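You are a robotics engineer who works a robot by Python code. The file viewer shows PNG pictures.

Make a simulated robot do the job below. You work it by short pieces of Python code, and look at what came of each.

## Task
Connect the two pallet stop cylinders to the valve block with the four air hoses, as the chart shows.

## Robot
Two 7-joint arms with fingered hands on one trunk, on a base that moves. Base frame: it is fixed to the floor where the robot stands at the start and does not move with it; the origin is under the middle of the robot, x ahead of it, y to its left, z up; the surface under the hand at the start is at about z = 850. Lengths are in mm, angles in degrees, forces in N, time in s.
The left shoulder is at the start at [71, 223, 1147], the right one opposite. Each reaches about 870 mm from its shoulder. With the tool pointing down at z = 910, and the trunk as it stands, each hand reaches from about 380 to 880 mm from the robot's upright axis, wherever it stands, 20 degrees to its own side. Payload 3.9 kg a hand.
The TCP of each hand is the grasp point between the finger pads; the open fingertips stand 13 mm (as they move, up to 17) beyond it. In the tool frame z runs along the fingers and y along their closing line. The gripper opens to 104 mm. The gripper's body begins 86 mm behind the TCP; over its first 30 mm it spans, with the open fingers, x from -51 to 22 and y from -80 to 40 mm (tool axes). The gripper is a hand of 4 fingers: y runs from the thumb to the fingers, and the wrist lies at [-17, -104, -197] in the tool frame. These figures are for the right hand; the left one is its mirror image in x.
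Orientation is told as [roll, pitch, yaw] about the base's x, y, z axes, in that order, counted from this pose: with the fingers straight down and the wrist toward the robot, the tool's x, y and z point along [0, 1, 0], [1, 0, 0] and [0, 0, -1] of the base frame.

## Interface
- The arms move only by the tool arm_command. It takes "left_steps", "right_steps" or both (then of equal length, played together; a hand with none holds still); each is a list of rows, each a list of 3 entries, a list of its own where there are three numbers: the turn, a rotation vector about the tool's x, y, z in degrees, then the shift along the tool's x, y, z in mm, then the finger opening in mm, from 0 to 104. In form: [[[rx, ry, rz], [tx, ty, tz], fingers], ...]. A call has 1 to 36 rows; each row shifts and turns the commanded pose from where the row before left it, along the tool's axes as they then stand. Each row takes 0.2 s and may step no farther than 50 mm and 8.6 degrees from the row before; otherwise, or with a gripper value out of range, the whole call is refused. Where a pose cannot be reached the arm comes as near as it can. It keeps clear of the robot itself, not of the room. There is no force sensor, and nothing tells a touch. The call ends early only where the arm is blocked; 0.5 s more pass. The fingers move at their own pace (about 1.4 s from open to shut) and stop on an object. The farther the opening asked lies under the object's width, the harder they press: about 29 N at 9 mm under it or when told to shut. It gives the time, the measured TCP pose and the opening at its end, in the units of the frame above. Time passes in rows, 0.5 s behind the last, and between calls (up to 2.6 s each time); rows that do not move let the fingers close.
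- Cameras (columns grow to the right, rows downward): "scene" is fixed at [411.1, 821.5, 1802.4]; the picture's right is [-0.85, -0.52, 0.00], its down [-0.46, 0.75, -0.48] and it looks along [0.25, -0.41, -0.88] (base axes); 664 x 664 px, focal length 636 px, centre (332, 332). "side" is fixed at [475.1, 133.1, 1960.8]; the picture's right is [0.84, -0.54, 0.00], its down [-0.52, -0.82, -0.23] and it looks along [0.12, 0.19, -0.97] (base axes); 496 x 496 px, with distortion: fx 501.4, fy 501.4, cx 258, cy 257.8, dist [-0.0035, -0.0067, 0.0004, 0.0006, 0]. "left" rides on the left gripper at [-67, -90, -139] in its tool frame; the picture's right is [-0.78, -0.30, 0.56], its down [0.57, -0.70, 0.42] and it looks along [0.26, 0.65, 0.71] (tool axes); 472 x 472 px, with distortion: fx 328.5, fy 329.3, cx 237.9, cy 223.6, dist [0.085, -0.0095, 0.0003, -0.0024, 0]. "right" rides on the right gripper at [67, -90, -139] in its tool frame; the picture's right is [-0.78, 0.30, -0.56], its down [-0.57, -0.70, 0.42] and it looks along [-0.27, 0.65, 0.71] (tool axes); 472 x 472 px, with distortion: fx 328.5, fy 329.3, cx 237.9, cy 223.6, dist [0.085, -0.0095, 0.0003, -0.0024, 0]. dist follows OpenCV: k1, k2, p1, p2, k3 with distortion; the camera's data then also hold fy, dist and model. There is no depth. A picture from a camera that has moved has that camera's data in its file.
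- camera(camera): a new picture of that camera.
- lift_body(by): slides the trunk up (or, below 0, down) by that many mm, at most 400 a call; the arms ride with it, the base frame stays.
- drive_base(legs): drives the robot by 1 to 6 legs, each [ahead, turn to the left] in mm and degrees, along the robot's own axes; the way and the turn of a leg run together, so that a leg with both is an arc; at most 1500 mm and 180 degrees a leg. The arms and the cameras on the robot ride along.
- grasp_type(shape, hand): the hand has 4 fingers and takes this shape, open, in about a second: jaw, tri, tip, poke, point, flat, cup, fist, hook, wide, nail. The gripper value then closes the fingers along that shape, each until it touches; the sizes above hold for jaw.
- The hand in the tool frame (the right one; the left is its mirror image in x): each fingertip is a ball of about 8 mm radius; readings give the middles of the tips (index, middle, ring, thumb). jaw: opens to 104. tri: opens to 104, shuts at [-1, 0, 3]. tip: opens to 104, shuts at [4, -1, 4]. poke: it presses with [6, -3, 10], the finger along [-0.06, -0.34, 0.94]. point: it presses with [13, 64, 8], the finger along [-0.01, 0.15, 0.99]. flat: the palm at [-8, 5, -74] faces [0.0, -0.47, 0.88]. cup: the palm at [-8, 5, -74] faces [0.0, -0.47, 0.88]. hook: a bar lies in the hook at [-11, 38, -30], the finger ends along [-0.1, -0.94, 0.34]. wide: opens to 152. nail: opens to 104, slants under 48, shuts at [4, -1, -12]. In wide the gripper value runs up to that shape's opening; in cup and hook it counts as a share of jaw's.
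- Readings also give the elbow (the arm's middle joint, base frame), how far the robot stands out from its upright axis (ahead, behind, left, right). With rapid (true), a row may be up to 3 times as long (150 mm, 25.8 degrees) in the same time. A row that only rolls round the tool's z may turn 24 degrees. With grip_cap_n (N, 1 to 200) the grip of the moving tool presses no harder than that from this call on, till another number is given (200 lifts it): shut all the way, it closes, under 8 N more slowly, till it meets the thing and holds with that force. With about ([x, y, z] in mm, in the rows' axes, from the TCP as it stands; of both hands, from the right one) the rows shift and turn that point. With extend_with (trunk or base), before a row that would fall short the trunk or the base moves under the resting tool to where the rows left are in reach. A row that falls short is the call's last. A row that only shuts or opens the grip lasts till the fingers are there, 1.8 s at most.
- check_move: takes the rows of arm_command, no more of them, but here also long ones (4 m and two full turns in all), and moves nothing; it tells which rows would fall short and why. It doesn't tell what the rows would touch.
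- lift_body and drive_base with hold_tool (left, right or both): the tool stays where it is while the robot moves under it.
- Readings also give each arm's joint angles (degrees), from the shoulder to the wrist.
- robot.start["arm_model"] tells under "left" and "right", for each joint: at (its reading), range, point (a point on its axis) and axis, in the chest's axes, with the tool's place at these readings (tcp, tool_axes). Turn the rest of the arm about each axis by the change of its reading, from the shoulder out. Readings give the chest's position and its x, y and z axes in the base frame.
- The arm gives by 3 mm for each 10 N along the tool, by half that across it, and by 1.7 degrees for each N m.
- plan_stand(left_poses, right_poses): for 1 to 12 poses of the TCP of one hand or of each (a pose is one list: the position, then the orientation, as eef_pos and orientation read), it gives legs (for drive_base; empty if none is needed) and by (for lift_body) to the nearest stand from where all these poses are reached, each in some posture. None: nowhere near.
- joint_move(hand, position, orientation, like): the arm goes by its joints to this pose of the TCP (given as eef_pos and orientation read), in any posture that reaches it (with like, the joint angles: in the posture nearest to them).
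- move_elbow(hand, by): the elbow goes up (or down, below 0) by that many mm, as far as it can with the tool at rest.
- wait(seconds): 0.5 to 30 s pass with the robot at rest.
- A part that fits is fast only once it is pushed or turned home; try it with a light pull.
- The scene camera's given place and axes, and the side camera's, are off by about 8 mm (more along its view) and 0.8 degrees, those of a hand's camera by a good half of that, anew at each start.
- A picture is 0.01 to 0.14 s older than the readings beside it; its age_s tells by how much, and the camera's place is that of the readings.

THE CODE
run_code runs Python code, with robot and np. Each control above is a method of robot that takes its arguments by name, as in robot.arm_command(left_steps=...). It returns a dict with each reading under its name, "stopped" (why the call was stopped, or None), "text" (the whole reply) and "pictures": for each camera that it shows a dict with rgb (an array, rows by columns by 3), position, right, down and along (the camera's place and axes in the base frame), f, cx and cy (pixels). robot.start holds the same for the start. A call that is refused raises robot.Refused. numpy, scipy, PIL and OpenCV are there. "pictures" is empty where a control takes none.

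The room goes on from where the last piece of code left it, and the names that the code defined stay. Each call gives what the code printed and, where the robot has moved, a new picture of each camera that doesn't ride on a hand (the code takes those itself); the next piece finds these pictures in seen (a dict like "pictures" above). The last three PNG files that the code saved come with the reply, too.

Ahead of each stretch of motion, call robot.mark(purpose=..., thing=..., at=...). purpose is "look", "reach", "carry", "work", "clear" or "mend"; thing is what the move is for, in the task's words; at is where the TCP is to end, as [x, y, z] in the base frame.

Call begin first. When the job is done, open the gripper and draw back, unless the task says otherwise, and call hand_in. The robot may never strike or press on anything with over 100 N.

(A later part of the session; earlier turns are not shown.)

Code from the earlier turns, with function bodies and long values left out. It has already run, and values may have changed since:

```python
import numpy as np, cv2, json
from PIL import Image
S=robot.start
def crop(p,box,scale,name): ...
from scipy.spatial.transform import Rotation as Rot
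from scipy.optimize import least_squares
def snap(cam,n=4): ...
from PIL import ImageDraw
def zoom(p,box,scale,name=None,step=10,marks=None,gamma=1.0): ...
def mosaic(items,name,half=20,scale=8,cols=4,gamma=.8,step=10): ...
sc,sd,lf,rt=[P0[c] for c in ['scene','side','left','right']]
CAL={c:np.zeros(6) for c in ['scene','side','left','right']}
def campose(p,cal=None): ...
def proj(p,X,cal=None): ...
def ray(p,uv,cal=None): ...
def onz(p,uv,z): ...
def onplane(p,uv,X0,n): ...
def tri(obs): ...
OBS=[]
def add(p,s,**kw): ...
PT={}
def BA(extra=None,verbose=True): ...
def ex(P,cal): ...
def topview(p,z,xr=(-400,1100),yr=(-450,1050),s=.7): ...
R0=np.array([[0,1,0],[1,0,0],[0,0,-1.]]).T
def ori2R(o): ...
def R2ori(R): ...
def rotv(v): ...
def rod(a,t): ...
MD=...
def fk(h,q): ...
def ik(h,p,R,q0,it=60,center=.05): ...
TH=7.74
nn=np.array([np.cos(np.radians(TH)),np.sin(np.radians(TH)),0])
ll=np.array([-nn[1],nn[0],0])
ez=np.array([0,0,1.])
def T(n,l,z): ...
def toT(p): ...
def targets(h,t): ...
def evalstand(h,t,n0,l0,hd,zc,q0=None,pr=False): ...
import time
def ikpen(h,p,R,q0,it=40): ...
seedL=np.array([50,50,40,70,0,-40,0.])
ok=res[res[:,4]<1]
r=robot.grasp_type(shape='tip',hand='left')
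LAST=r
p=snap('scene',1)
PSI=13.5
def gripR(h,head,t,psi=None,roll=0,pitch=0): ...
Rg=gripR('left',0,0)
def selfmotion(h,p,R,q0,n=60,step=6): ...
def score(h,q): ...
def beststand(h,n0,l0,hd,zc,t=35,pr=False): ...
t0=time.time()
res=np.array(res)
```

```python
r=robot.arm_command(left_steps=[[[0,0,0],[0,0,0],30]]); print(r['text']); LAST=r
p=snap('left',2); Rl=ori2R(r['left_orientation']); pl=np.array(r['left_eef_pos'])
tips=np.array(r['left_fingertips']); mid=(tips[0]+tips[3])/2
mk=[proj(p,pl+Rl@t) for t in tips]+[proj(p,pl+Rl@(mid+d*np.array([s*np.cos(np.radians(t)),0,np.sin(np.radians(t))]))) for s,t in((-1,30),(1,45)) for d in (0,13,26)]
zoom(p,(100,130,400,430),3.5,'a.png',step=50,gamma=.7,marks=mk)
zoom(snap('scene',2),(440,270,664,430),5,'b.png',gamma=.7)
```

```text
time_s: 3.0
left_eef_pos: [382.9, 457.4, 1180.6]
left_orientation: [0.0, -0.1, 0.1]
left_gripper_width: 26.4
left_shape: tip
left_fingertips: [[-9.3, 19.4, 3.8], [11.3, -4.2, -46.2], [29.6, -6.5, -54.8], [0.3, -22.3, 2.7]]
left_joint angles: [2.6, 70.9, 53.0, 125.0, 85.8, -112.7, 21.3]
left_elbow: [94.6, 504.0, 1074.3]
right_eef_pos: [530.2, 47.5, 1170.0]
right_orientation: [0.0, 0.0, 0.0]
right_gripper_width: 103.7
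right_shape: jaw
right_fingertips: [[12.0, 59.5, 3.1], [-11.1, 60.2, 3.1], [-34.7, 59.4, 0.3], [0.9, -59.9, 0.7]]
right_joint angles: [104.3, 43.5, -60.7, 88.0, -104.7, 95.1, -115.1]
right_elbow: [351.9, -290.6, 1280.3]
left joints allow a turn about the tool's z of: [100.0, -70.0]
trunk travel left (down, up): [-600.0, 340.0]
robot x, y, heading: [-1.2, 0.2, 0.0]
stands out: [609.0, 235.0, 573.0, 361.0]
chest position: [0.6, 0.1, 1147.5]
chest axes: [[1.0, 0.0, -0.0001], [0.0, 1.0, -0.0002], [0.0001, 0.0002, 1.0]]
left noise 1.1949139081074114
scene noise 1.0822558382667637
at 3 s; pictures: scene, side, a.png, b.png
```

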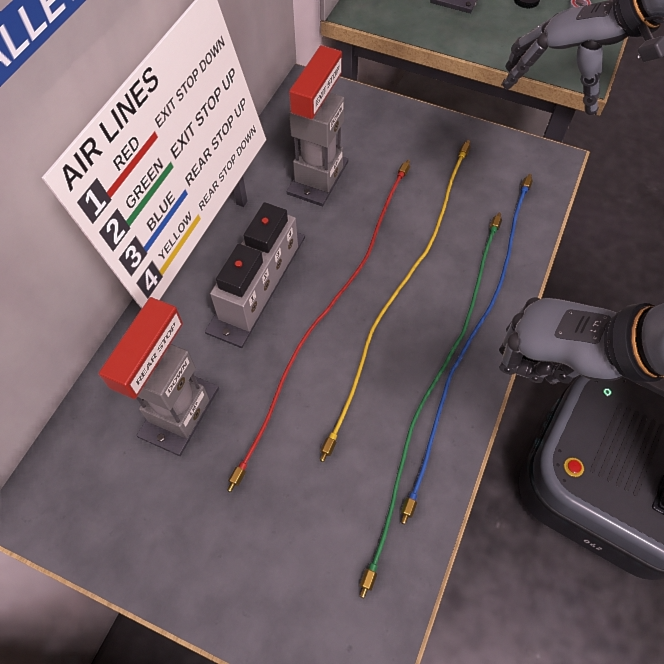

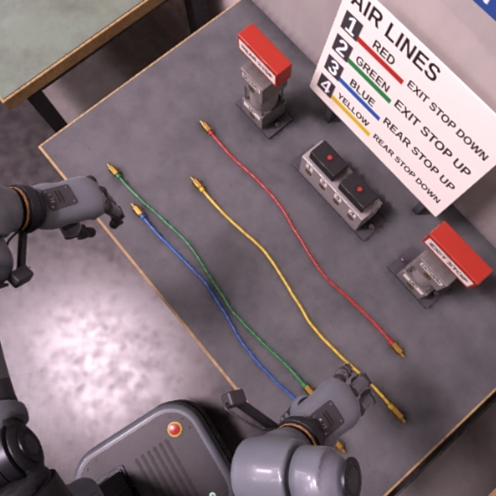

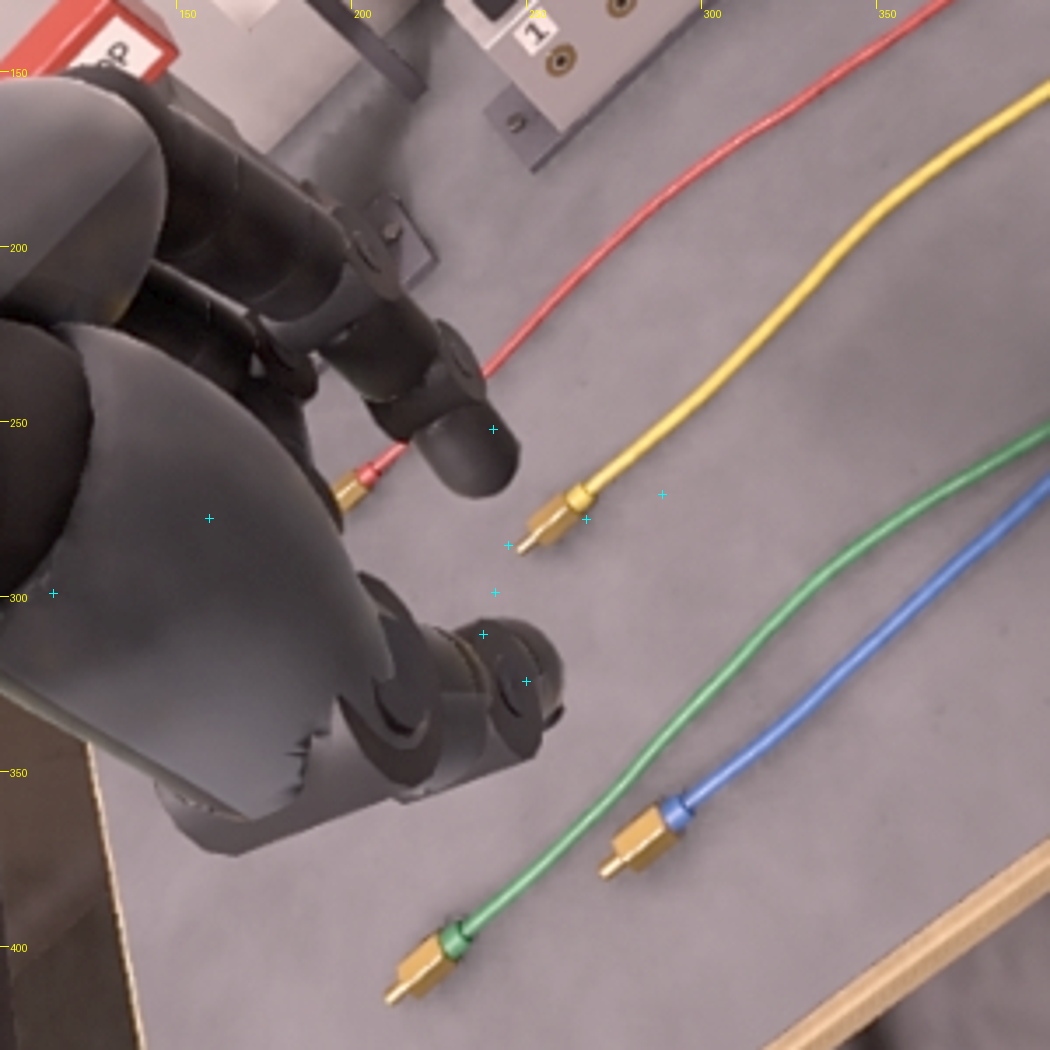

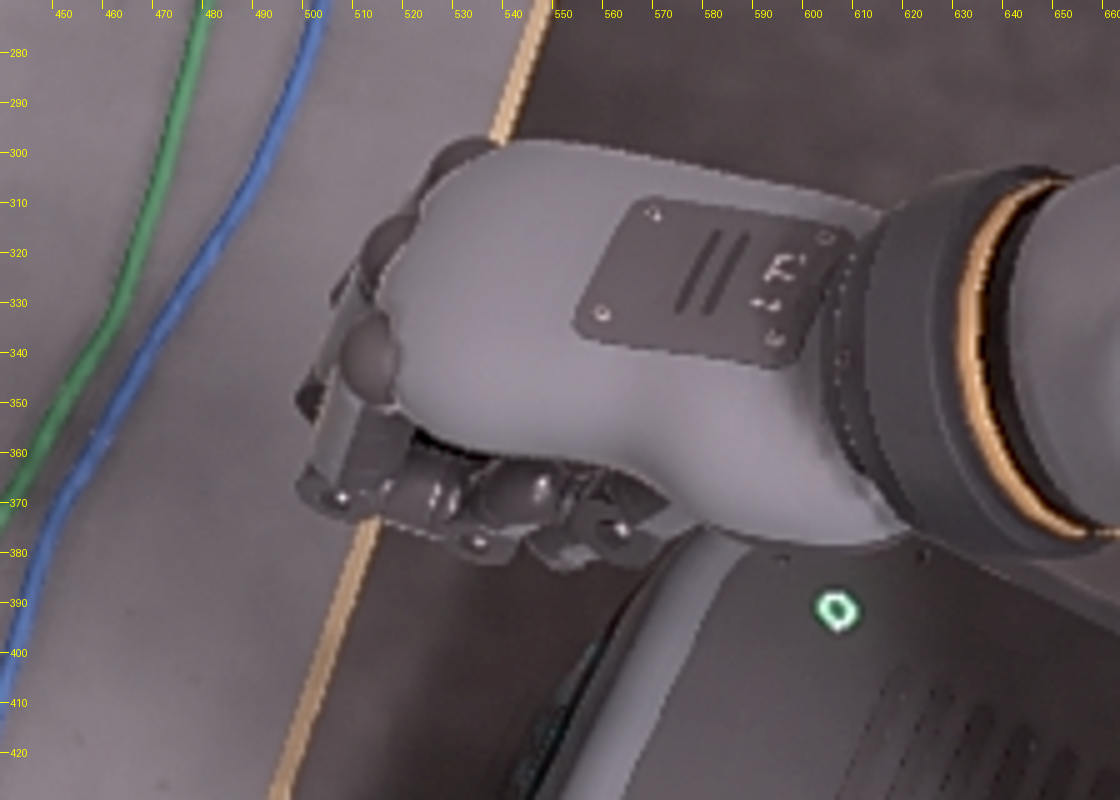

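```python
PSI=15.3; TILT=48
SG={'left':-1,'right':1}
def gripG(h,head,t=None):
    t=TILT if t is None else t
    a=np.array([np.cos(np.radians(head)),np.sin(np.radians(head)),0]); c,s=np.cos(np.radians(t)),np.sin(np.radians(t))
    z=a*s-ez*c; x=-(a*c+ez*s)*SG[h]
    return np.array([x,np.cross(z,x),z]).T
def gripR(h,head,t=None,psi=None):
    return gripG(h,head,t)@rotv([0,0,SG[h]*(PSI if psi is None else psi)])
for h in SG:
    R=gripR(h,0); s=SG[h]; print(h,'tipline',R@np.array([8.6*s,31.5,1]),'cam',R@np.array([63*s,-89,-142]),'wrist',R@np.array([-21*s,-103,-200]),'ringPIP',R@np.array([-40*s,27,-32]))
def targets(h,t):
    if h=='right': pk=['yelR','bluR','grnR','redR']; po=['P4','P3','EU','ED']; hd=TH-90
    else: pk=['redL','grnL','bluL','yelL']; po=['P1','P2','RU','RD']; hd=TH+90
    return [(k,PT[k],gripR(h,hd,t)) for k in pk]+[(k,PT[k]-15*nn,gripR(h,TH,t)) for k in po]
def beststand(h,n0,l0,hd,zc,t=48,pr=False,seed=None):
    B=T(n0,l0,zc); Rb=rotv([0,0,TH+hd]); out=[]; q=np.array([40,40,30,90,60,-40,0.])*(1 if h=='left' else np.array([1,1,-1,1,-1,-1,-1]))
    for k,p,R in targets(h,t):
        sm=selfmotion(h,Rb.T@(p-B),Rb.T@R,q,25,10)
        sm=[s for s in sm if s[1][3][2]+zc>990]
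        if not sm: return -99,0
        q,P=max(sm,key=lambda s:score(h,s[0])); out.append((score(h,q),abs(q[5])))
        if pr: print(k,q.round(0),round(score(h,q)),'elbow',toT(Rb@P[3]+B).round(0))
    out=np.array(out); return out[:,0].min(),out[:,1].max()
t0=time.time(); res=[]
for n0 in (60,120,180):
  for l0,hd in ((257,0),(200,0),(200,10),(130,10),(130,20),(60,20)):
      for zc in (1150,1250):
        res.append((n0,l0,hd,zc,*beststand('left',n0,l0,hd,zc),*beststand('right',n0,l0,hd,zc)))
res=np.array(res); print(res[np.argsort(-np.minimum(res[:,4],res[:,6]))][:20]); print(time.time()-t0)
```

```text
left tipline [  0.75 -32.65  -0.66] cam [-161.9    69.22   32.41] wrist [-153.26  104.89  128.68] ringPIP [  6.8  -15.49  55.38]
right tipline [ 0.75 32.65 -0.66] cam [-161.9   -69.22   32.41] wrist [-153.26 -104.89  128.68] ringPIP [ 6.8  15.49 55.38]
[[ 180.    200.     10.   1250.     22.79   92.21   20.06   88.37]
 [ 180.    130.     20.   1250.     30.46   82.27   18.35   95.47]
 [ 120.    200.     10.   1250.     26.94   88.06   15.12   99.88]
 [  60.    257.      0.   1250.     15.09   99.91   22.61   92.39]
 [  60.    200.      0.   1250.     25.02   87.62   14.92  100.08]
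 [ 180.    257.      0.   1250.     13.6   100.12   23.58   81.5 ]
 [ 180.    200.      0.   1250.     19.17   95.83   10.41  104.59]
 [ 120.    200.      0.   1250.     23.15   91.85    9.07  105.93]
 [ 180.    130.     10.   1250.     26.79   84.6     8.16   95.47]
 [ 120.    130.     10.   1250.     16.71   79.96  -10.64   86.88]
 [  60.    130.     10.   1250.    -99.      0.      4.39  110.61]
 [  60.    130.     20.   1150.    -99.      0.      0.41  114.42]
 [  60.    200.     10.   1150.     14.82   99.91  -99.      0.  ]
 [  60.    200.     10.   1250.    -99.      0.     13.53  101.47]
 [  60.    130.     10.   1150.    -99.      0.    -99.      0.  ]
 [  60.    257.      0.   1150.    -99.      0.     14.06  100.13]
 [ 120.    200.      0.   1150.      2.63  112.37  -99.      0.  ]
 [ 120.    257.      0.   1250.    -99.      0.     21.35   93.65]
 [ 120.    257.      0.   1150.    -99.      0.    -99.      0.  ]
 [  60.     60.     20.   1250.    -99.      0.    -99.      0.  ]]
46.65250539779663
at 3 s; pictures: none, as the robot has not moved
```

```python
MIR=np.array([1,1,-1,1,-1,-1,-1])
def bestpost(h,p,R,zc,seeds=None):
    al=[]
    for s in seeds or ([40,40,30,90,60,-40,0],[90,50,70,90,100,-80,90],[20,20,0,90,-40,-60,60],[60,80,60,100,60,-80,-30]):
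        q=np.array(s,float)*(1 if h=='left' else MIR); al+=selfmotion(h,p,R,q,12,14)
    al=[s for s in al if s[1][3][2]+zc>1000]
    return max(al,key=lambda s:score(h,s[0])) if al else None
t0=time.time()
for n0,l0,hd,zc in [(140,257,0,1250),(140,257,0,1350),(170,170,15,1330)]:
    B=T(n0,l0,zc); Rb=rotv([0,0,TH+hd]); print(n0,l0,hd,zc)
    for h in (['left'] if hd==0 else ['left','right']):
        for k,p,R in targets(h,48):
            b=bestpost(h,Rb.T@(p-B),Rb.T@R,zc)
            print('  ',k,None if b is None else (b[0].round(0),round(score(h,b[0])),toT(Rb@b[1][3]+B).round(0)))
print(time.time()-t0)
```

```text
140 257 0 1250
   redL (array([ 23.,  26., -40.,  76., -32., -80.,  45.]), 35, array([ 350.,  580., 1013.]))
   grnL (array([-27.,  25., -23., 116., -55., -71.,  39.]), 28, array([  94.,  583., 1002.]))
   bluL (array([  -7.,   37.,  -55.,  116.,  -48., -102.,   53.]), 13, array([ 191.,  634., 1004.]))
   yelL (array([  18.,   28.,  -56.,   94.,  -32., -101.,   53.]), 14, array([ 323.,  588., 1003.]))
   P1 (array([ 46.,  44., -72.,  76., -25.,  -2.,  41.]), 54, array([ 427.,  633., 1117.]))
   P2 (array([ 55.,  41., -77.,  69., -64.,  -1.,  86.]), 51, array([ 456.,  607., 1137.]))
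   RU (array([ 46.,  63., -79.,  78.,  32.,  16., -10.]), 66, array([ 389.,  701., 1167.]))
   RD (array([ 33.,  63., -42.,  76., -48.,  27.,  59.]), 66, array([ 357.,  713., 1149.]))
140 257 0 1350
   redL (array([ 35.,  30., -70.,  58., -15., -76.,  71.]), 39, array([ 394.,  582., 1143.]))
   grnL (array([-18.,  35., -36.,  98., -52., -73.,  61.]), 42, array([ 140.,  629., 1110.]))
   bluL (array([-15.,  23., -46.,  95., -61., -84.,  59.]), 31, array([ 148.,  569., 1080.]))
   yelL (array([ 14.,  19., -54.,  74., -41., -88.,  61.]), 27, array([ 302.,  545., 1081.]))
   P1 (array([ 35.,  29., -60.,  65.,  19.,  -1., -21.]), 39, array([ 399.,  578., 1146.]))
   P2 (array([ 35.,  22., -59.,  59.,   3.,  -1.,  -9.]), 32, array([ 403.,  544., 1136.]))
   RU (array([ 49.,  49., -95.,  59.,  52.,  27., -25.]), 49, array([ 421.,  650., 1228.]))
   RD (array([ 42.,  63., -73.,  77.,  15.,  16.,   4.]), 67, array([ 380.,  704., 1259.]))
170 170 15 1330
   redL (array([  57.,   29., -104.,   59.,    6.,  -69.,   81.]), 39, array([ 406.,  544., 1191.]))
   grnL (array([ -9.,  42., -40.,  97., -47., -64.,  56.]), 47, array([ 112.,  569., 1101.]))
   bluL (array([ -9.,  33., -51., 100., -55., -77.,  55.]), 38, array([ 117.,  527., 1075.]))
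   yelL (array([ 22.,  24., -65.,  78., -34., -83.,  59.]), 32, array([ 280.,  518., 1080.]))
   P1 (array([ 58.,  31., -88.,  69.,  76.,   6., -55.]), 41, array([ 412.,  547., 1204.]))
   P2 (array([ 49.,  23., -76.,  66.,  47.,  -1., -39.]), 33, array([ 396.,  518., 1159.]))
   RU (array([  43.,   19.,  -10.,   36.,   93.,  -52., -138.]), 26, array([ 391.,  518., 1154.]))
   RD (array([  42.,   42.,  -38.,   69.,  109.,  -39., -111.]), 52, array([ 345.,  608., 1192.]))
   yelR (array([  70.,   59., -129.,  101., -154.,   87.,  -71.]), 10, array([ 568., -153., 1304.]))
   bluR (array([ -28.,   50.,  -30.,  126.,  141.,   96., -122.]), 18, array([ 246., -254., 1153.]))
   grnR (array([-26.,  15., -37., 101., -67., -89.,  58.]), 25, array([ 197., -109., 1067.]))
   redR (array([  75.,   43., -125.,   81., -141.,   83.,  -81.]), 22, array([ 593.,  -75., 1292.]))
   P4 (array([ 45.,  52., -83.,  76., -65., -18.,  92.]), 62, array([ 532., -157., 1208.]))
   P3 (array([ 49.,  46., -89.,  73., -54., -22.,  85.]), 56, array([ 548., -123., 1205.]))
   EU (array([  4.,  53., -36.,  82.,  -2.,   9.,  -2.]), 62, array([ 393., -229., 1144.]))
   ED (array([ -3.,  47.,  -4.,  89., -84.,  29.,  72.]), 55, array([ 365., -226., 1129.]))
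9.26648998260498
at 3 s; pictures: none, as the robot has not moved
```

```python
MIR=np.ones(7)
def show(r):
    for k in r:
        if k in ('text','pictures','trunk travel left (down, up)','stands out','chest axes'): continue
        print(k,r[k],end=' | ')
    print()
def snap(cam,n=3):
    ps=[robot.camera(camera=cam)['pictures'][cam] for i in range(n)]
    p=dict(ps[-1]); p['rgb']=np.mean([q['rgb'].astype(float) for q in ps],0).round().astype(np.uint8)
    p['cam']=cam; p['state']={k:v for k,v in LAST.items() if k not in('pictures','text')}
    return p
PIC={}
PIC['L0b']=snap('left')
robot.mark(purpose='reach',thing='air hoses (stand in front of the valve block)',at=[422,778,1360])
LAST=robot.lift_body(by=180); show(LAST)
PIC['L1']=snap('left'); PIC['R1']=snap('right')
B=T(140,257,0); x,y,hd=LAST['robot x, y, heading']; d=B[:2]-[x,y]; a=np.degrees(np.arctan2(d[1],d[0]))
LAST=robot.drive_base(legs=[[0,float(a-hd)],[float(np.linalg.norm(d)),0],[0,float(TH-a)]]); show(LAST)
PIC['L2']=snap('left'); PIC['R2']=snap('right')
def pair(names,fn,scale=1.5):
    ims=[zoom(PIC[n],(0,0,472,472),scale,None,50,[proj(PIC[n],v) for v in PT.values()],.8) for n in names]
    M=Image.new('RGB',(sum(i.width for i in ims),ims[0].height))
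    for i,im in enumerate(ims): M.paste(im,(i*im.width,0))
    M.save(fn)
pair(['L1','R1'],'a.png'); pair(['L2','R2'],'b.png')
```

```text
stopped None | time_s 5.8 | left_eef_pos [383.4, 458.2, 1358.6] | left_orientation [0.0, -0.1, 0.1] | left_gripper_width 27.8 | left_shape tip | left_fingertips [[-9.5, 21.1, 4.1], [11.3, -4.2, -46.2], [29.5, -6.8, -53.7], [0.3, -22.3, 2.7]] | left_joint angles [2.7, 70.8, 52.9, 125.0, 85.8, -112.8, 21.2] | left_elbow [95.2, 504.8, 1255.6] | right_eef_pos [532.4, 46.5, 1349.4] | right_orientation [0.0, 0.0, 0.0] | right_gripper_width 103.7 | right_shape jaw | right_fingertips [[12.0, 59.5, 3.1], [-11.1, 60.2, 3.1], [-34.7, 60.3, 0.1], [0.9, -59.9, 0.7]] | right_joint angles [104.2, 43.4, -60.6, 87.9, -104.8, 95.1, -115.2] | right_elbow [347.3, -291.7, 1459.1] | robot x, y, heading [-1.2, 0.2, 0.0] | chest position [1.7, -0.7, 1327.9] | 
stopped None | time_s 13.7 | left_eef_pos [399.4, 793.0, 1358.8] | left_orientation [-0.1, 0.0, 9.9] | left_gripper_width 27.8 | left_shape tip | left_fingertips [[-9.5, 21.1, 4.1], [11.3, -4.2, -46.2], [29.5, -6.8, -53.7], [0.3, -22.3, 2.7]] | left_joint angles [2.8, 71.0, 52.9, 124.8, 85.8, -112.9, 21.2] | left_elbow [107.4, 788.5, 1257.0] | right_eef_pos [615.1, 414.4, 1349.8] | right_orientation [0.0, 0.0, 9.9] | right_gripper_width 103.7 | right_shape jaw | right_fingertips [[12.0, 59.5, 3.1], [-11.1, 60.2, 3.1], [-34.7, 60.3, 0.1], [0.9, -59.9, 0.7]] | right_joint angles [104.3, 43.4, -60.7, 87.9, -104.8, 95.1, -115.1] | right_elbow [492.2, 51.0, 1458.5] | robot x, y, heading [105.8, 274.3, 9.7] | chest position [100.4, 275.9, 1326.3] |
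at 14 s; pictures: scene, side, a.png, b.png
```

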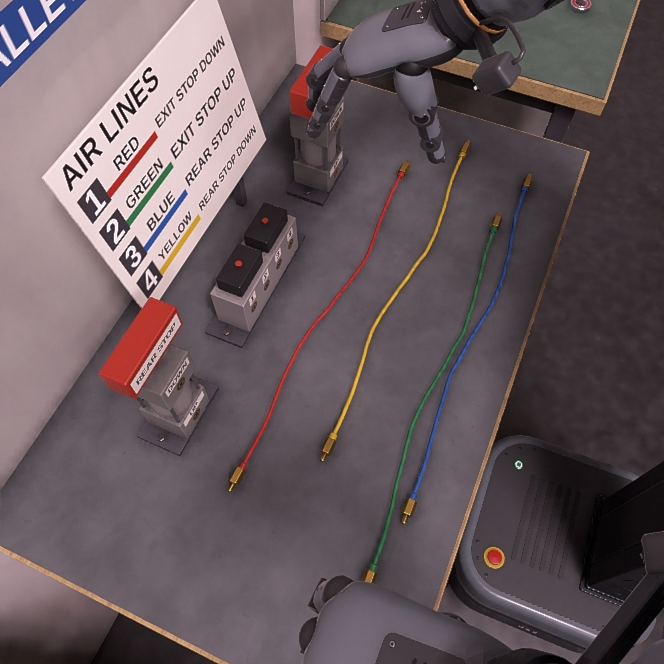

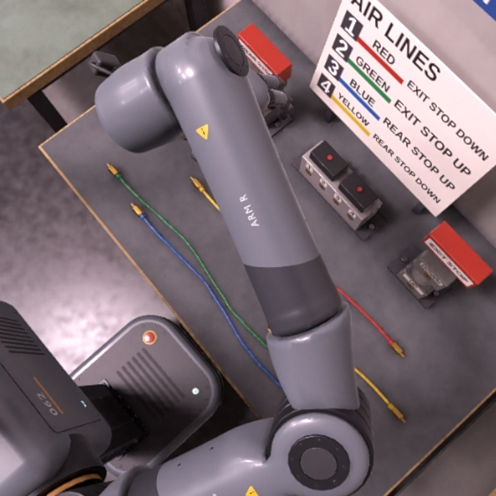

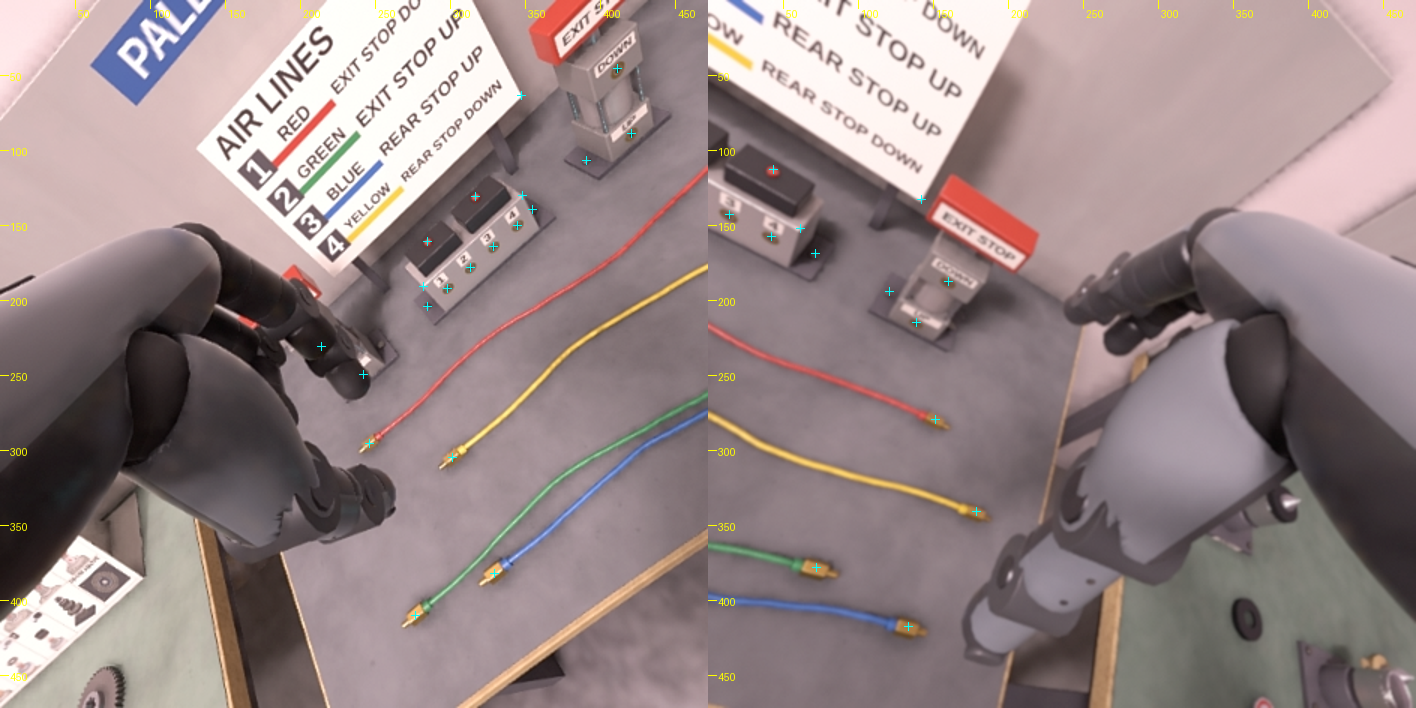

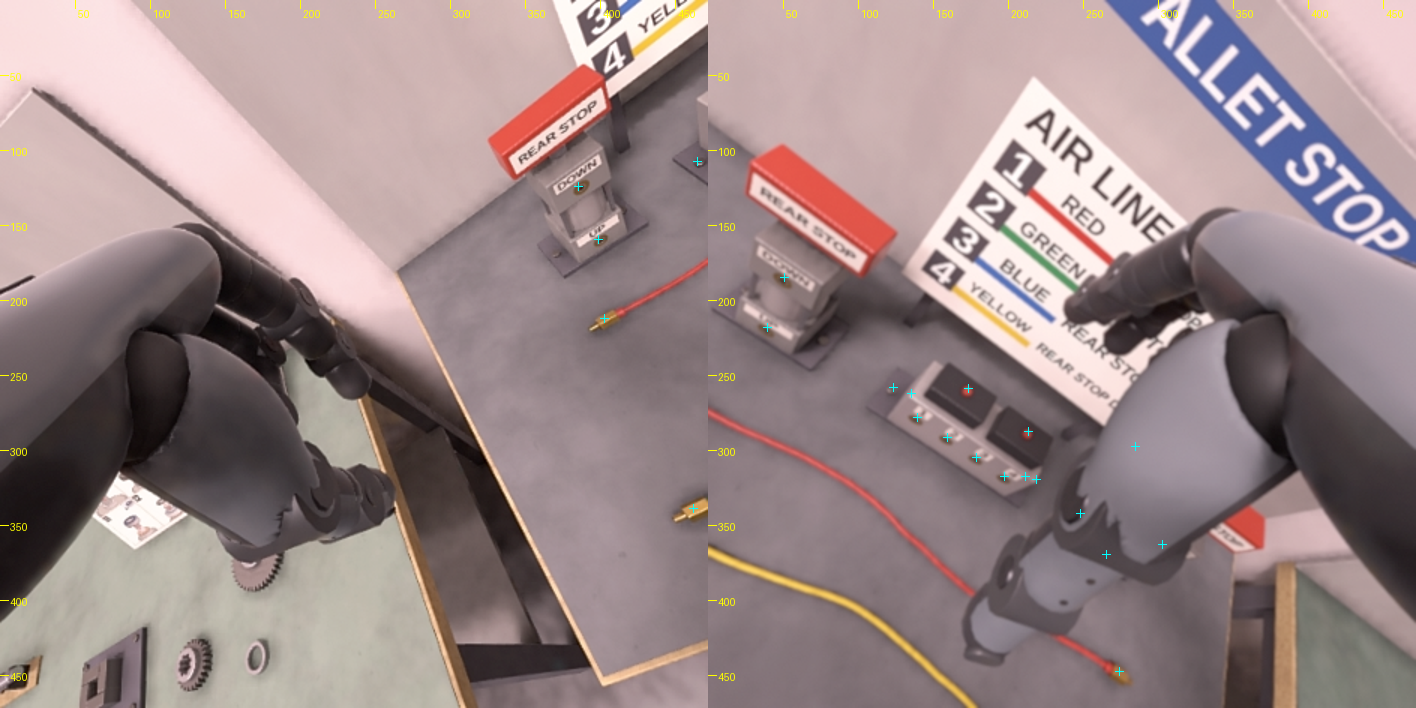

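```python
from scipy import ndimage as ndi
PORTS=['P1','P2','P3','P4','RU','RD','EU','ED']
def rect(p,X0,half=16,s=5,u=None,v=None):
    u=-ll if u is None else u; v=-ez if v is None else v
    g=np.arange(-half*s,half*s+1)/s; U,V=np.meshgrid(g,g)
    uv=proj(p,X0+U[...,None]*u+V[...,None]*v).astype(np.float32)
    return cv2.remap(p['rgb'],uv[...,0],uv[...,1],cv2.INTER_CUBIC),U,V
def brass(rgb):
    f=rgb.astype(float); return (f[...,0]+f[...,1]-2*f[...,2])/(f.sum(-1)+30)
def findport(p,X0,Rr=9.0,Ri=4.6,search=7):
    s=4; im,U,V=rect(p,X0,search+13,s); b=brass(im)
    g=np.arange(-12*s,12*s+1)/s; rr=np.hypot(*np.meshgrid(g,g)); tm=ndi.gaussian_filter(((rr<Rr)&(rr>Ri)).astype(float),2)
    c=cv2.matchTemplate(b.astype(np.float32),tm.astype(np.float32),cv2.TM_CCOEFF_NORMED)
    i,j=np.unravel_index(c.argmax(),c.shape); sc_=c[i,j]
    if 0<i<c.shape[0]-1 and 0<j<c.shape[1]-1:
        di=.5*(c[i-1,j]-c[i+1,j])/(c[i-1,j]-2*c[i,j]+c[i+1,j]); dj=.5*(c[i,j-1]-c[i,j+1])/(c[i,j-1]-2*c[i,j]+c[i,j+1])
    else: di=dj=0; sc_=0
    du=(j+dj-(c.shape[1]-1)/2)/s; dv=(i+di-(c.shape[0]-1)/2)/s
    X=X0-ll*du-ez*dv
    return proj(p,X),sc_,X
def inview(p,X,m=8):
    t,R=campose(p); q=(X-t)@R
    if q[2]<20 or np.abs(q[:2]/q[2]).max()>1: return False
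    uv=proj(p,X); n=p['rgb'].shape[0]; return m<uv[0]<n-m and m<uv[1]<n-m
PIC.update(sc0=sc,sd0=sd,L0=lf,R0=rt)
tiles=[]
for n in ['L0','R0','L1','R1','L2','R2','sc0','sd0']:
    p=PIC[n]
    for k in PORTS:
        if inview(p,PT[k]):
            uv,s_,X=findport(p,PT[k]); print(n,k,uv,round(float(s_),2),(toT(X)-toT(PT[k]))[1:])
            if s_>.6 and len(tiles)<24: tiles.append(rect(p,X,16,5)[0])
while len(tiles)%8: tiles.append(tiles[0]*0)
Image.fromarray(np.vstack([np.hstack(tiles[i:i+8]) for i in range(0,len(tiles),8)])).save('a.png')
print(LAST['chest axes'])
```

```text
L0 P1 [259.75 146.85] 0.83 [ 0.36 -0.05]
L0 P2 [277.35 129.9 ] 0.83 [ 0.03 -0.32]
L0 P3 [295.42 112.25] 0.87 [-0.   -0.08]
L0 P4 [314.13  94.06] 0.81 [ 0.12 -0.25]
L0 RU [195.67 218.08] 0.32 [ 0.78 -0.56]
L0 RD [156.42 194.26] 0.36 [ 4.79 -6.77]
L0 EU [405.31  15.89] 0.84 [ 0.   -0.32]
R0 P3 [23.95 66.03] 0.89 [-0.4  -0.03]
R0 P4 [58.96 88.15] 0.89 [-0.2  -0.22]
R0 EU [174.25 169.32] 0.77 [-0.18 -0.01]
R0 ED [206.5  127.32] 0.88 [-0.08 -0.27]
L1 P1 [298.2  191.87] 0.69 [ 0.33 -1.07]
L1 P2 [313.39 178.41] 0.66 [ 0.09 -1.75]
L1 P3 [328.72 164.48] 0.69 [ 0.47 -1.25]
L1 P4 [344.73 150.12] 0.72 [ 0.42 -1.5 ]
L1 RU [241.95 248.32] 0.37 [-2.11  1.15]
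L1 RD [214.31 233.09] 0.0 [ 4.75 -8.  ]
L1 EU [420.41  89.33] 0.64 [ 1.03 -0.79]
L1 ED [411.29  46.36] 0.76 [ 0.8  -1.84]
R1 P3 [ 13.3  143.61] 0.74 [ 0.32 -4.14]
R1 P4 [ 41.24 158.3 ] 0.74 [ 0.44 -4.31]
R1 EU [138.2  215.48] 0.6 [-0.62 -5.32]
R1 ED [159.51 188.03] 0.71 [-0.32 -3.66]
L2 RU [400.09 160.04] 0.73 [-2.12 -4.71]
L2 RD [387.12 124.53] 0.83 [-2.46 -4.68]
R2 P1 [138.09 279.28] 0.0 [-1.25 -8.  ]
R2 P2 [158.37 292.84] 0.0 [-2. -8.]
R2 P3 [177.79 306.04] 0.0 [-2.5 -8. ]
R2 P4 [196.66 318.84] 0.0 [-3.25 -8.  ]
R2 RU [ 38.39 219.66] 0.0 [ 0.5 -8. ]
R2 RD [ 49.36 186.7 ] 0.77 [ 0.58 -7.64]
R2 EU [264.49 366.99] 0.0 [8.   6.75]
R2 ED [308.78 364.15] 0.0 [-8.  8.]
sc0 P1 [253.71 306.3 ] 0.73 [-0.08 -0.82]
sc0 P2 [266.19 284.45] 0.71 [-0.12 -0.24]
sc0 P3 [278.51 263.52] 0.69 [-0.53 -0.69]
sc0 P4 [290.17 243.43] 0.64 [-0.58 -1.02]
sc0 RU [196.2  413.73] 0.73 [0.31 0.07]
sc0 RD [180.53 383.28] 0.81 [-0.07 -0.32]
sc0 EU [335.52 171.88] 0.66 [ 0.25 -0.01]
sc0 ED [335.81 125.9 ] 0.71 [-0.16 -0.59]
sd0 P1 [307.9  171.78] 0.59 [0.23 0.06]
sd0 P2 [321.46 186.37] 0.52 [ 0.56 -0.11]
sd0 P3 [335.4 201.4] 0.56 [0.39 0.06]
sd0 P4 [349.75 216.7 ] 0.64 [-0.16  0.41]
sd0 RU [251.58 115.04] 0.6 [-0.5   0.83]
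sd0 RD [250.91  88.41] 0.58 [-0.39 -0.45]
sd0 EU [409.69 285.58] 0.59 [-0.5   0.29]
sd0 ED [426.86 275.79] 0.67 [-0.42 -0.88]
[[0.985, 0.1727, 0.0], [-0.1727, 0.985, -0.0007], [-0.0001, 0.0007, 1.0]]
at 14 s; pictures: a.png
```

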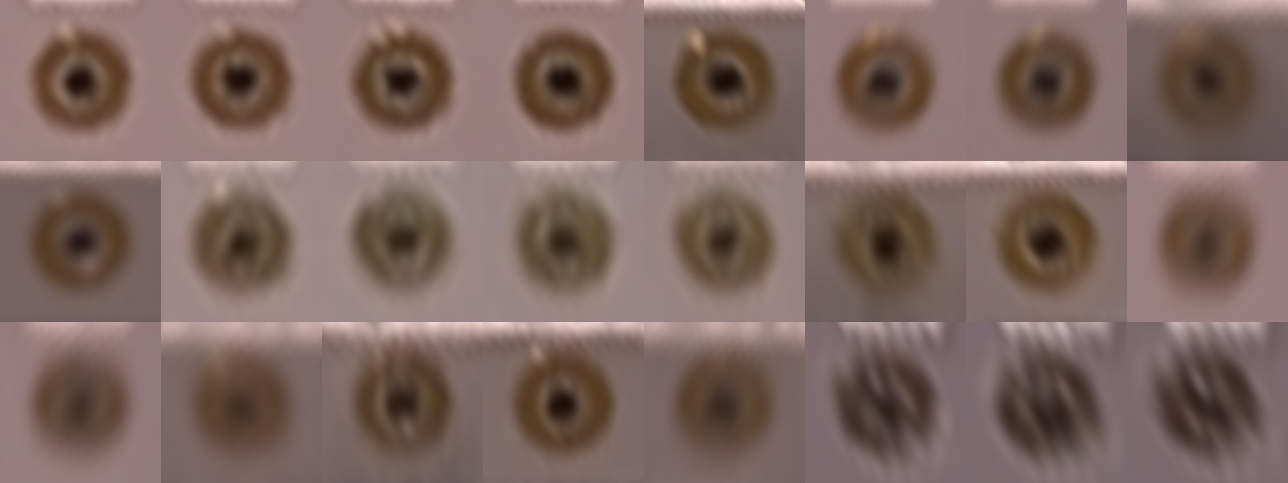

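```python
st0={k:v for k,v in S.items() if k not in('pictures','text')}
for n in ['L0','R0','sc0','sd0']: PIC[n]['state']=st0
def toolpose(st,h): return np.array(st[h+'_eef_pos']),ori2R(st[h+'_orientation'])
def fkworld(st,h):
    x,R,P,A=fk(h,np.array(st[h+'_joint angles'])); C=np.array(st['chest axes']).T; u,s,vt=np.linalg.svd(C); C=u@vt
    return np.array(st['chest position'])+C@x,C@R
for n in ['L0','L0b','L1','L2','R0','R1','R2']:
    p=PIC[n]; h=p['cam']; x,R=toolpose(p['state'],h); xf,Rf=fkworld(p['state'],h)
    print(n,(p['position']-x)@R,'fk',(p['position']-xf)@Rf, np.round(R.T@p['along'],4).tolist(),np.round(R.T@p['right'],4).tolist(),p['position'])
for i in range(3):
    q=robot.camera(camera='right')['pictures']['right']; print(q['position'],q['age_s'])
```

```text
L0 [ -65.94  -90.67 -138.66] fk [ -66.43  -91.3  -138.72] [0.2635, 0.6486, 0.7139] [-0.775, -0.2985, 0.5571] [ 292.1  391.3 1319.1]
L0b [ -65.94  -90.67 -138.66] fk [ -66.43  -91.29 -138.69] [0.2635, 0.6487, 0.7139] [-0.775, -0.2985, 0.5571] [ 292.1  391.3 1319.1]
L1 [ -66.54  -89.07 -139.16] fk [ -65.54  -90.39 -137.32] [0.2626, 0.6476, 0.7153] [-0.7754, -0.2996, 0.556] [ 294.2  391.5 1497.6]
L2 [ -67.06  -90.64 -139.48] fk [ -67.29  -89.83 -138.72] [0.2657, 0.6484, 0.7133] [-0.7749, -0.2965, 0.5583] [ 321.6  711.6 1498.4]
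R0 [  67.6  -87.  -139.6] fk [  68.21  -88.1  -138.64] [-0.2648, 0.6487, 0.7134] [-0.7756, 0.2963, -0.5574] [ 443.2  115.1 1309.6]
R1 [  69.   -88.4 -139.1] fk [  69.21  -88.81 -137.37] [-0.266, 0.646, 0.7155] [-0.7765, 0.2963, -0.5561] [ 444.   115.5 1488.5]
R2 [  68.3   -88.88 -138.7 ] fk [  68.6   -88.99 -138.86] [-0.2646, 0.6489, 0.7134] [-0.7753, 0.2968, -0.5575] [ 515.8  466.4 1488.5]
[ 515.8  466.4 1488.5] 0.096
[ 515.8  466.4 1488.5] 0.096
[ 515.8  466.4 1488.5] 0.096
at 14 s; pictures: none, as the robot has not moved
```

```python
from scipy.sparse import lil_matrix
for n,p in PIC.items(): p['name']=n
def campose(p,cal=None):
    c=(CAL if cal is None else cal)[p['cam']]
    d=p.get('dev',np.zeros(6)) if cal is None or p.get('name') not in cal else cal[p['name']]
    if 'Rn' not in p:
        R=np.array([p['right'],p['down'],p['along']]).T; u,s,vt=np.linalg.svd(R); p['Rn']=u@vt
    R=p['Rn']; c=c+d
    return np.array(p['position'])+R@c[:3], R@Rot.from_rotvec(np.radians(c[3:6])).as_matrix()
def blob(p,uv,kind='red',r=6):
    x,y=int(round(uv[0])),int(round(uv[1])); f=p['rgb'][y-r:y+r+1,x-r:x+r+1].astype(float)
    w=np.clip(f[...,0]-f[...,1]-35,0,None) if kind=='red' else np.clip(brass(f)-.13,0,.08)
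    Y,X=np.mgrid[y-r:y+r+1,x-r:x+r+1]; return np.array([(w*X).sum(),(w*Y).sum()])/w.sum()
def addports(n,keys,sig=.3,minsc=.55,search=7):
    p=PIC[n]
    for k in keys:
        if not inview(p,PT[k]): continue
        uv,s_,X=findport(p,PT[k],10,5,search)
        OBS[:]=[o for o in OBS if not(o[0]==k and o[1] is p)]
        if s_>minsc: OBS.append((k,p,uv,sig))
        print(n,k,round(float(s_),2),(toT(X)-toT(PT[k]))[1:],end='; ')
    print()
addports('L0',['P1','P2','P3','P4','EU']); addports('R0',['P3','P4','EU','ED']); addports('L1',['P1','P2','P3','P4','EU','ED']); addports('R1',['P3','P4','EU','ED'])
addports('L2',['RU','RD'],search=12); addports('R2',['P1','P2','P3','P4','RU','RD'],search=16,minsc=.5)
for n,ks in (('L1',['btnA','btnB']),('R1',['btnB']),('R2',['btnA','btnB'])):
    for k in ks: OBS.append((k,PIC[n],blob(PIC[n],proj(PIC[n],PT[k])),.4))
PRI={'scene':[5,5,8,.5,.5,.5],'side':[5,5,8,.5,.5,.5],'left':[3,3,4,.3,.3,.3],'right':[3,3,4,.3,.3,.3]}
DEVS=np.array([.7,.7,.7,.07,.07,.07])
def BA(extra=None,verbose=True,only=None):
    cnt={}
    for o in OBS: cnt[o[0]]=cnt.get(o[0],0)+1
    names=sorted(n for n in cnt if cnt[n]>1); idx={n:i for i,n in enumerate(names)}
    X0=np.array([PT[n] if n in PT else tri([(o[1],o[2]) for o in OBS if o[0]==n]) for n in names])
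    groups={}
    for o in OBS:
        if o[0] in idx: groups.setdefault(id(o[1]),[]).append(o)
    G=[(g[0][1],np.array([idx[o[0]] for o in g]),np.array([o[2] for o in g]),np.array([o[3] for o in g])[:,None]) for g in groups.values()]
    hp=[g[0] for g in G if g[0]['cam'] in SG]; keys=list(PRI)+[p['name'] for p in hp]; K=6*len(keys)
    pri=np.concatenate([PRI[c] for c in PRI]+[DEVS*p.get('devs',1) for p in hp])
    def f(x):
        cal={c:x[6*i:6*i+6] for i,c in enumerate(keys)}; X=x[K:].reshape(-1,3)
        r=[((proj(p,X[ii],cal)-uv)/s).ravel() for p,ii,uv,s in G]+[x[:K]/pri]
        if extra: r.append(np.array(extra({n:X[i] for n,i in idx.items()},cal)).ravel())
        return np.concatenate(r)
    s=least_squares(f,np.r_[np.concatenate([CAL[c] for c in PRI]+[p.get('dev',np.zeros(6)) for p in hp]),X0.ravel()],loss='soft_l1',f_scale=2.5,max_nfev=15)
    sg=np.sqrt(np.diag(np.linalg.inv(s.jac.T@s.jac)))
    for i,c in enumerate(PRI): CAL[c]=s.x[6*i:6*i+6].copy(); print(c,CAL[c],sg[6*i:6*i+6])
    for i,p in enumerate(hp):
        p['dev']=s.x[24+6*i:30+6*i].copy()
        if verbose: print('  dev',p['name'],p['dev'])
    for n,i in idx.items():
        PT[n]=s.x[K+3*i:K+3+3*i].copy()
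        if verbose and (only is None or n in only): print(n,toT(PT[n]),sg[K+3*i:K+3+3*i],'max res',max((round(float(np.linalg.norm(proj(o[1],PT[n])-o[2])),1),o[1]['name']) for o in OBS if o[0]==n))
for n in ['L0','R0','L1','R1']: PIC[n]['devs']=2
def ex(P,cal):
    r=[(P[n][2]-P['redL'][2])/.5 for n in ['yelL','grnL','bluL','redR','yelR','grnR']]
    r+=[(P[n][2]-P['P1'][2])/.1 for n in ['P2','P3','P4']]
    r+=list((P['ED']-P['EU'])[:2]/.2)+list((P['RD']-P['RU'])[:2]/.2)+[(P['ED']-P['RD'])[2]/.1,(P['EU']-P['RU'])[2]/.1]
    return r
BA(ex)
```

```text
L0 P1 0.82 [ 0.42 -0.13]; L0 P2 0.81 [ 0.06 -0.33]; L0 P3 0.86 [ 0.09 -0.12]; L0 P4 0.79 [ 0.15 -0.22]; L0 EU 0.84 [-0.03 -0.34]; 
R0 P3 0.86 [-0.4  -0.04]; R0 P4 0.85 [-0.21 -0.23]; R0 EU 0.72 [-0.18 -0.13]; R0 ED 0.88 [-0.12 -0.32]; 
L1 P1 0.61 [ 0.3  -1.17]; L1 P2 0.6 [ 0.07 -1.83]; L1 P3 0.62 [ 0.58 -1.25]; L1 P4 0.65 [ 0.48 -1.42]; L1 EU 0.59 [ 1.   -0.95]; L1 ED 0.75 [ 0.8  -1.93]; 
R1 P3 0.64 [ 0.32 -4.21]; R1 P4 0.64 [ 0.42 -4.32]; R1 EU 0.49 [-0.61 -5.52]; R1 ED 0.62 [-0.34 -3.67]; 
L2 RU 0.71 [-2.05 -4.79]; L2 RD 0.82 [-2.43 -4.75]; 
R2 P1 0.49 [-1.63 -9.36]; R2 P2 0.47 [-2.06 -8.89]; R2 P3 0.5 [-2.5  -8.82]; R2 P4 0.46 [-3.38 -8.86]; R2 RU 0.6 [  0.63 -10.06]; R2 RD 0.7 [ 0.54 -7.73]; 
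scene [-3.46  4.03  7.58  0.03 -0.19 -0.16] [3.39 3.04 3.2  0.15 0.18 0.17]
side [ 0.87  4.44  7.73 -0.56 -0.03  0.04] [3.68 3.85 3.35 0.19 0.2  0.17]
left [ 0.36 -1.38 -5.58  0.11  0.13  0.15] [2.36 2.38 2.87 0.21 0.17 0.15]
right [-0.32 -1.03 -0.65  0.44 -0.11 -0.3 ] [2.35 2.4  2.81 0.21 0.18 0.15]
  dev L0 [ 0.41 -0.06  0.15 -0.02  0.02  0.02]
  dev R0 [-0.61  0.41  0.02 -0.01 -0.08 -0.06]
  dev L1 [-0.08  0.16 -0.74  0.01  0.02  0.04]
  dev R1 [-0.34 -0.18 -0.19  0.03 -0.04 -0.01]
  dev L2 [-0.06 -0.1  -0.01  0.01 -0.   -0.01]
  dev R2 [ 0.22 -0.11  0.02  0.02  0.02  0.  ]
ED [855.06  -8.19 994.83] [3.57 2.84 3.26] max res (0.1, 'sd0')
EU [855.07  -8.23 880.41] [3.58 2.86 3.59] max res (0.1, 'sd0')
P1 [854.74 325.74 898.29] [3.34 2.57 3.49] max res (0.1, 'sd0')
P2 [854.69 279.84 898.29] [3.36 2.58 3.49] max res (0.2, 'sd0')
P3 [854.9  233.82 898.29] [3.38 2.61 3.49] max res (0.1, 'sd0')
P4 [855.02 187.81 898.29] [3.42 2.63 3.49] max res (0.3, 'sd0')
RD [853.99 522.17 994.83] [3.22 2.58 3.26] max res (0.1, 'sd0')
RU [853.97 522.16 880.4 ] [3.23 2.6  3.59] max res (0.2, 'sd0')
VFL [855.15 351.78 939.97] [3.41 2.61 3.66] max res (0.3, 'L0')
VFR [855.52 162.23 939.76] [3.47 2.66 3.5 ] max res (0.3, 'sd0')
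bluL [508.45 517.25 859.28] [2.86 2.45 3.74] max res (0.3, 'L0')
boltEL [892.    42.55 861.35] [3.86 2.95 3.93] max res (0.3, 'sd0')
boltVL [889.15 369.29 858.59] [3.8  2.79 4.31] max res (0.2, 'L0')
boltVR [890.02 145.64 860.7 ] [4.31 2.95 4.97] max res (0.2, 'sd0')
btnA [884.32 303.09 974.14] [3.33 2.57 3.37] max res (0.1, 'sd0')
btnB [884.49 211.1  973.98] [3.36 2.62 3.33] max res (0.2, 'sc0')
chBR [953.45  66.85 992.08] [4.16 2.94 3.94] max res (0.2, 'sd0')
grnL [524.74 632.85 859.34] [2.97 2.63 3.75] max res (0.1, 'sd0')
grnR [544.3  -35.41 859.36] [3.12 2.84 3.75] max res (0.3, 'sc0')
redL [758.17 578.19 859.33] [3.3  2.75 3.72] max res (0.4, 'sd0')
redR [745.51 -89.27 859.25] [3.69 3.14 3.75] max res (0.6, 'sd0')
yelL [652.32 480.79 859.36] [3.06 2.51 3.74] max res (0.4, 'sd0')
yelR [ 654.91 -186.2   859.31] [3.58 3.38 3.75] max res (0.3, 'sc0')
at 14 s; pictures: none, as the robot has not moved
```

```python
ZA=859.3
def plugtile(p,c,head,z=None,half=(36,22),s=8):
    a=np.array([np.cos(np.radians(head)),np.sin(np.radians(head)),0]); b=np.cross(ez,a)
    U,V=np.meshgrid(np.arange(-half[0]*s,half[0]*s+1)/s,np.arange(-half[1]*s,half[1]*s+1)/s)
    uv=proj(p,c+U[...,None]*a-V[...,None]*b).astype(np.float32)
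    im=Image.fromarray(cv2.remap(p['rgb'],uv[...,0],uv[...,1],cv2.INTER_CUBIC)); d=ImageDraw.Draw(im)
    for u in range(-30,31,10): d.line([((u+half[0])*s,0),((u+half[0])*s,10)],fill=(255,255,0)); d.text(((u+half[0])*s+2,10),str(u),fill=(255,255,0))
    for v in range(-20,21,10): d.line([(0,(v+half[1])*s),(10,(v+half[1])*s)],fill=(255,255,0))
    d.line([(0,half[1]*s),(im.width,half[1]*s)],fill=(0,255,255))
    return np.array(im)
t1=[plugtile(PIC['sc0'],PT[k],TH+90) for k in ['grnL','bluL','yelL','redL']]
t2=[plugtile(PIC['R0'],PT['grnR'],TH-90),plugtile(PIC['L0b'],PT['bluL'],TH+90)]
Image.fromarray(np.vstack([np.hstack(t1[:2]),np.hstack(t1[2:]),np.hstack(t2)])).save('a.png')
PIN={'left':np.array([-4.1,-1.2,3.3]),'right':np.array([4.1,-1.2,3.3])}
def chest(st):
    C=np.array(st['chest axes']).T; u,s,vt=np.linalg.svd(C); return np.array(st['chest position']),u@vt
cp,CR=chest(LAST); HOV={}
for h,k,hd in (('right','yelR',TH-90),('left','redL',TH+90)):
    R=gripR(h,hd); p=PT[k]+ez*110-R@PIN[h]
    sm=selfmotion(h,CR.T@(p-cp),CR.T@R,np.array([35,30,-70,58,-15,-76,71.]),12,14)
    for q,P in sorted(sm,key=lambda s:s[0][2]): print(h,q.round(0),round(score(h,q)),toT(CR@P[3]+cp).round(0))
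    q1=max(sm,key=lambda s:score(h,s[0]))[0]; HOV[h]=(p,R,q1); q0=np.array(LAST[h+'_joint angles'])
    for s_ in np.linspace(0,1,9):
        x,Rx,P,A=fk(h,q0+(q1-q0)*s_); print('   ',toT(CR@x+cp).round(0),'wrist',toT(CR@P[5]+cp).round(0),'elbow',toT(CR@P[3]+cp).round(0))
```

```text
right [  84.   76. -138.  114.   11.  -79.  101.] 9 [ 407. -187. 1376.]
right [  76.   79. -129.  114.    8.  -81.   97.] 18 [ 391. -199. 1360.]
right [  67.   81. -119.  114.    6.  -82.   93.] 28 [ 377. -209. 1344.]
right [  59.   82. -108.  114.    4.  -82.   89.] 30 [ 365. -216. 1329.]
right [ 50.  82. -98. 114.   2. -83.  85.] 30 [ 352. -221. 1313.]
right [ 41.  82. -88. 113.   0. -83.  82.] 31 [ 340. -225. 1297.]
right [ 33.  80. -78. 113.  -2. -83.  78.] 31 [ 327. -227. 1280.]
right [ 25.  78. -68. 112.  -4. -83.  74.] 32 [ 313. -228. 1261.]
right [ 17.  75. -58. 111.  -7. -83.  69.] 32 [ 298. -226. 1239.]
right [ 10.  70. -49. 110. -11. -83.  64.] 32 [ 283. -220. 1214.]
right [  5.  64. -41. 109. -15. -82.  58.] 33 [ 266. -210. 1187.]
right [  0.  57. -33. 107. -20. -80.  51.] 35 [ 250. -194. 1158.]
right [ -3.  50. -27. 106. -25. -78.  45.] 37 [ 235. -172. 1129.]
right [ -5.  41. -20. 105. -30. -75.  38.] 39 [ 223. -144. 1102.]
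right [ -7.  33. -15. 104. -35. -71.  31.] 40 [ 215. -111. 1078.]
right [ -7.  24.  -9. 103. -40. -67.  25.] 34 [ 210.  -74. 1059.]
right [ -7.  15.  -4. 103. -45. -63.  18.] 25 [ 210.  -34. 1045.]
right [ -6.   6.   2. 102. -49. -58.  12.] 16 [ 214.    8. 1038.]
right [ -4.  -3.   8. 102. -53. -52.   6.] 7 [ 222.   49. 1036.]
right [ -2. -11.  15. 102. -57. -47.   0.] -1 [ 234.   88. 1041.]
right [  2. -19.  22. 101. -60. -42.  -5.] -9 [ 248.  124. 1050.]
    [ 666.  327. 1350.] wrist [ 562.  307. 1546.] elbow [ 496.  -18. 1459.]
    [ 647.  410. 1322.] wrist [ 588.  285. 1497.] elbow [ 511.  -32. 1394.]
    [ 643.  454. 1349.] wrist [ 610.  256. 1447.] elbow [ 510.  -48. 1327.]
    [ 682.  437. 1396.] wrist [ 628.  220. 1395.] elbow [ 492.  -65. 1262.]
    [ 756.  353. 1411.] wrist [ 638.  178. 1339.] elbow [ 459.  -80. 1202.]
    [ 827.  219. 1361.] wrist [ 639.  130. 1279.] elbow [ 412.  -93. 1151.]
    [ 847.   64. 1247.] wrist [ 626.   77. 1217.] elbow [ 353. -103. 1112.]
    [ 789.  -80. 1104.] wrist [ 597.   22. 1155.] elbow [ 286. -110. 1087.]
    [ 655. -187.  975.] wrist [ 550.  -33. 1098.] elbow [ 215. -111. 1078.]
left [  95.   38. -139.   94.   42.  -76.  102.] 8 [ 493.  571. 1374.]
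left [  89.   43. -131.   94.   36.  -80.   97.] 16 [ 485.  597. 1353.]
left [  83.   46. -122.   93.   31.  -83.   92.] 25 [ 475.  617. 1330.]
left [  76.   48. -114.   92.   25.  -86.   87.] 29 [ 463.  633. 1305.]
left [  69.   49. -105.   91.   19.  -88.   82.] 27 [ 451.  644. 1280.]
left [ 62.  49. -95.  90.  14. -90.  76.] 25 [ 438.  651. 1254.]
left [ 55.  48. -86.  89.   8. -90.  71.] 25 [ 425.  654. 1228.]
left [ 48.  46. -78.  88.   2. -91.  66.] 24 [ 411.  652. 1202.]
left [ 42.  43. -69.  86.  -5. -90.  60.] 25 [ 397.  646. 1176.]
left [ 37.  39. -60.  85. -11. -89.  54.] 26 [ 383.  635. 1151.]
left [ 32.  34. -52.  83. -18. -88.  49.] 27 [ 369.  620. 1128.]
left [ 28.  29. -45.  81. -25. -85.  44.] 30 [ 356.  600. 1107.]
left [ 24.  23. -37.  80. -33. -82.  39.] 33 [ 344.  577. 1089.]
left [ 22.  17. -30.  78. -40. -79.  34.] 27 [ 333.  551. 1075.]
left [ 20.  10. -22.  77. -47. -75.  30.] 20 [ 325.  522. 1065.]
left [ 18.   3. -15.  76. -55. -70.  26.] 13 [ 318.  491. 1060.]
left [ 18.  -4.  -7.  75. -62. -65.  23.] 6 [ 314.  460. 1059.]
left [ 18. -11.   1.  75. -70. -60.  20.] -1 [ 312.  430. 1063.]
left [ 19. -17.   9.  74. -77. -55.  18.] -7 [ 313.  402. 1071.]
    [ 502.  733. 1360.] wrist [ 397.  745. 1556.] elbow [ 213.  767. 1255.]
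    [ 546.  771. 1304.] wrist [ 445.  779. 1502.] elbow [ 229.  756. 1225.]
    [ 585.  796. 1235.] wrist [ 495.  792. 1439.] elbow [ 246.  741. 1196.]
    [ 617.  805. 1163.] wrist [ 544.  781. 1372.] elbow [ 263.  722. 1170.]
    [ 645.  796. 1095.] wrist [ 590.  746. 1306.] elbow [ 282.  699. 1146.]
    [ 672.  769. 1040.] wrist [ 627.  689. 1243.] elbow [ 299.  672. 1126.]
    [ 700.  726. 1001.] wrist [ 653.  612. 1187.] elbow [ 316.  643. 1110.]
    [730. 663. 979.] wrist [ 663.  522. 1139.] elbow [ 331.  611. 1097.]
    [758. 579. 975.] wrist [ 653.  425. 1098.] elbow [ 344.  577. 1089.]
at 14 s; pictures: a.png
```

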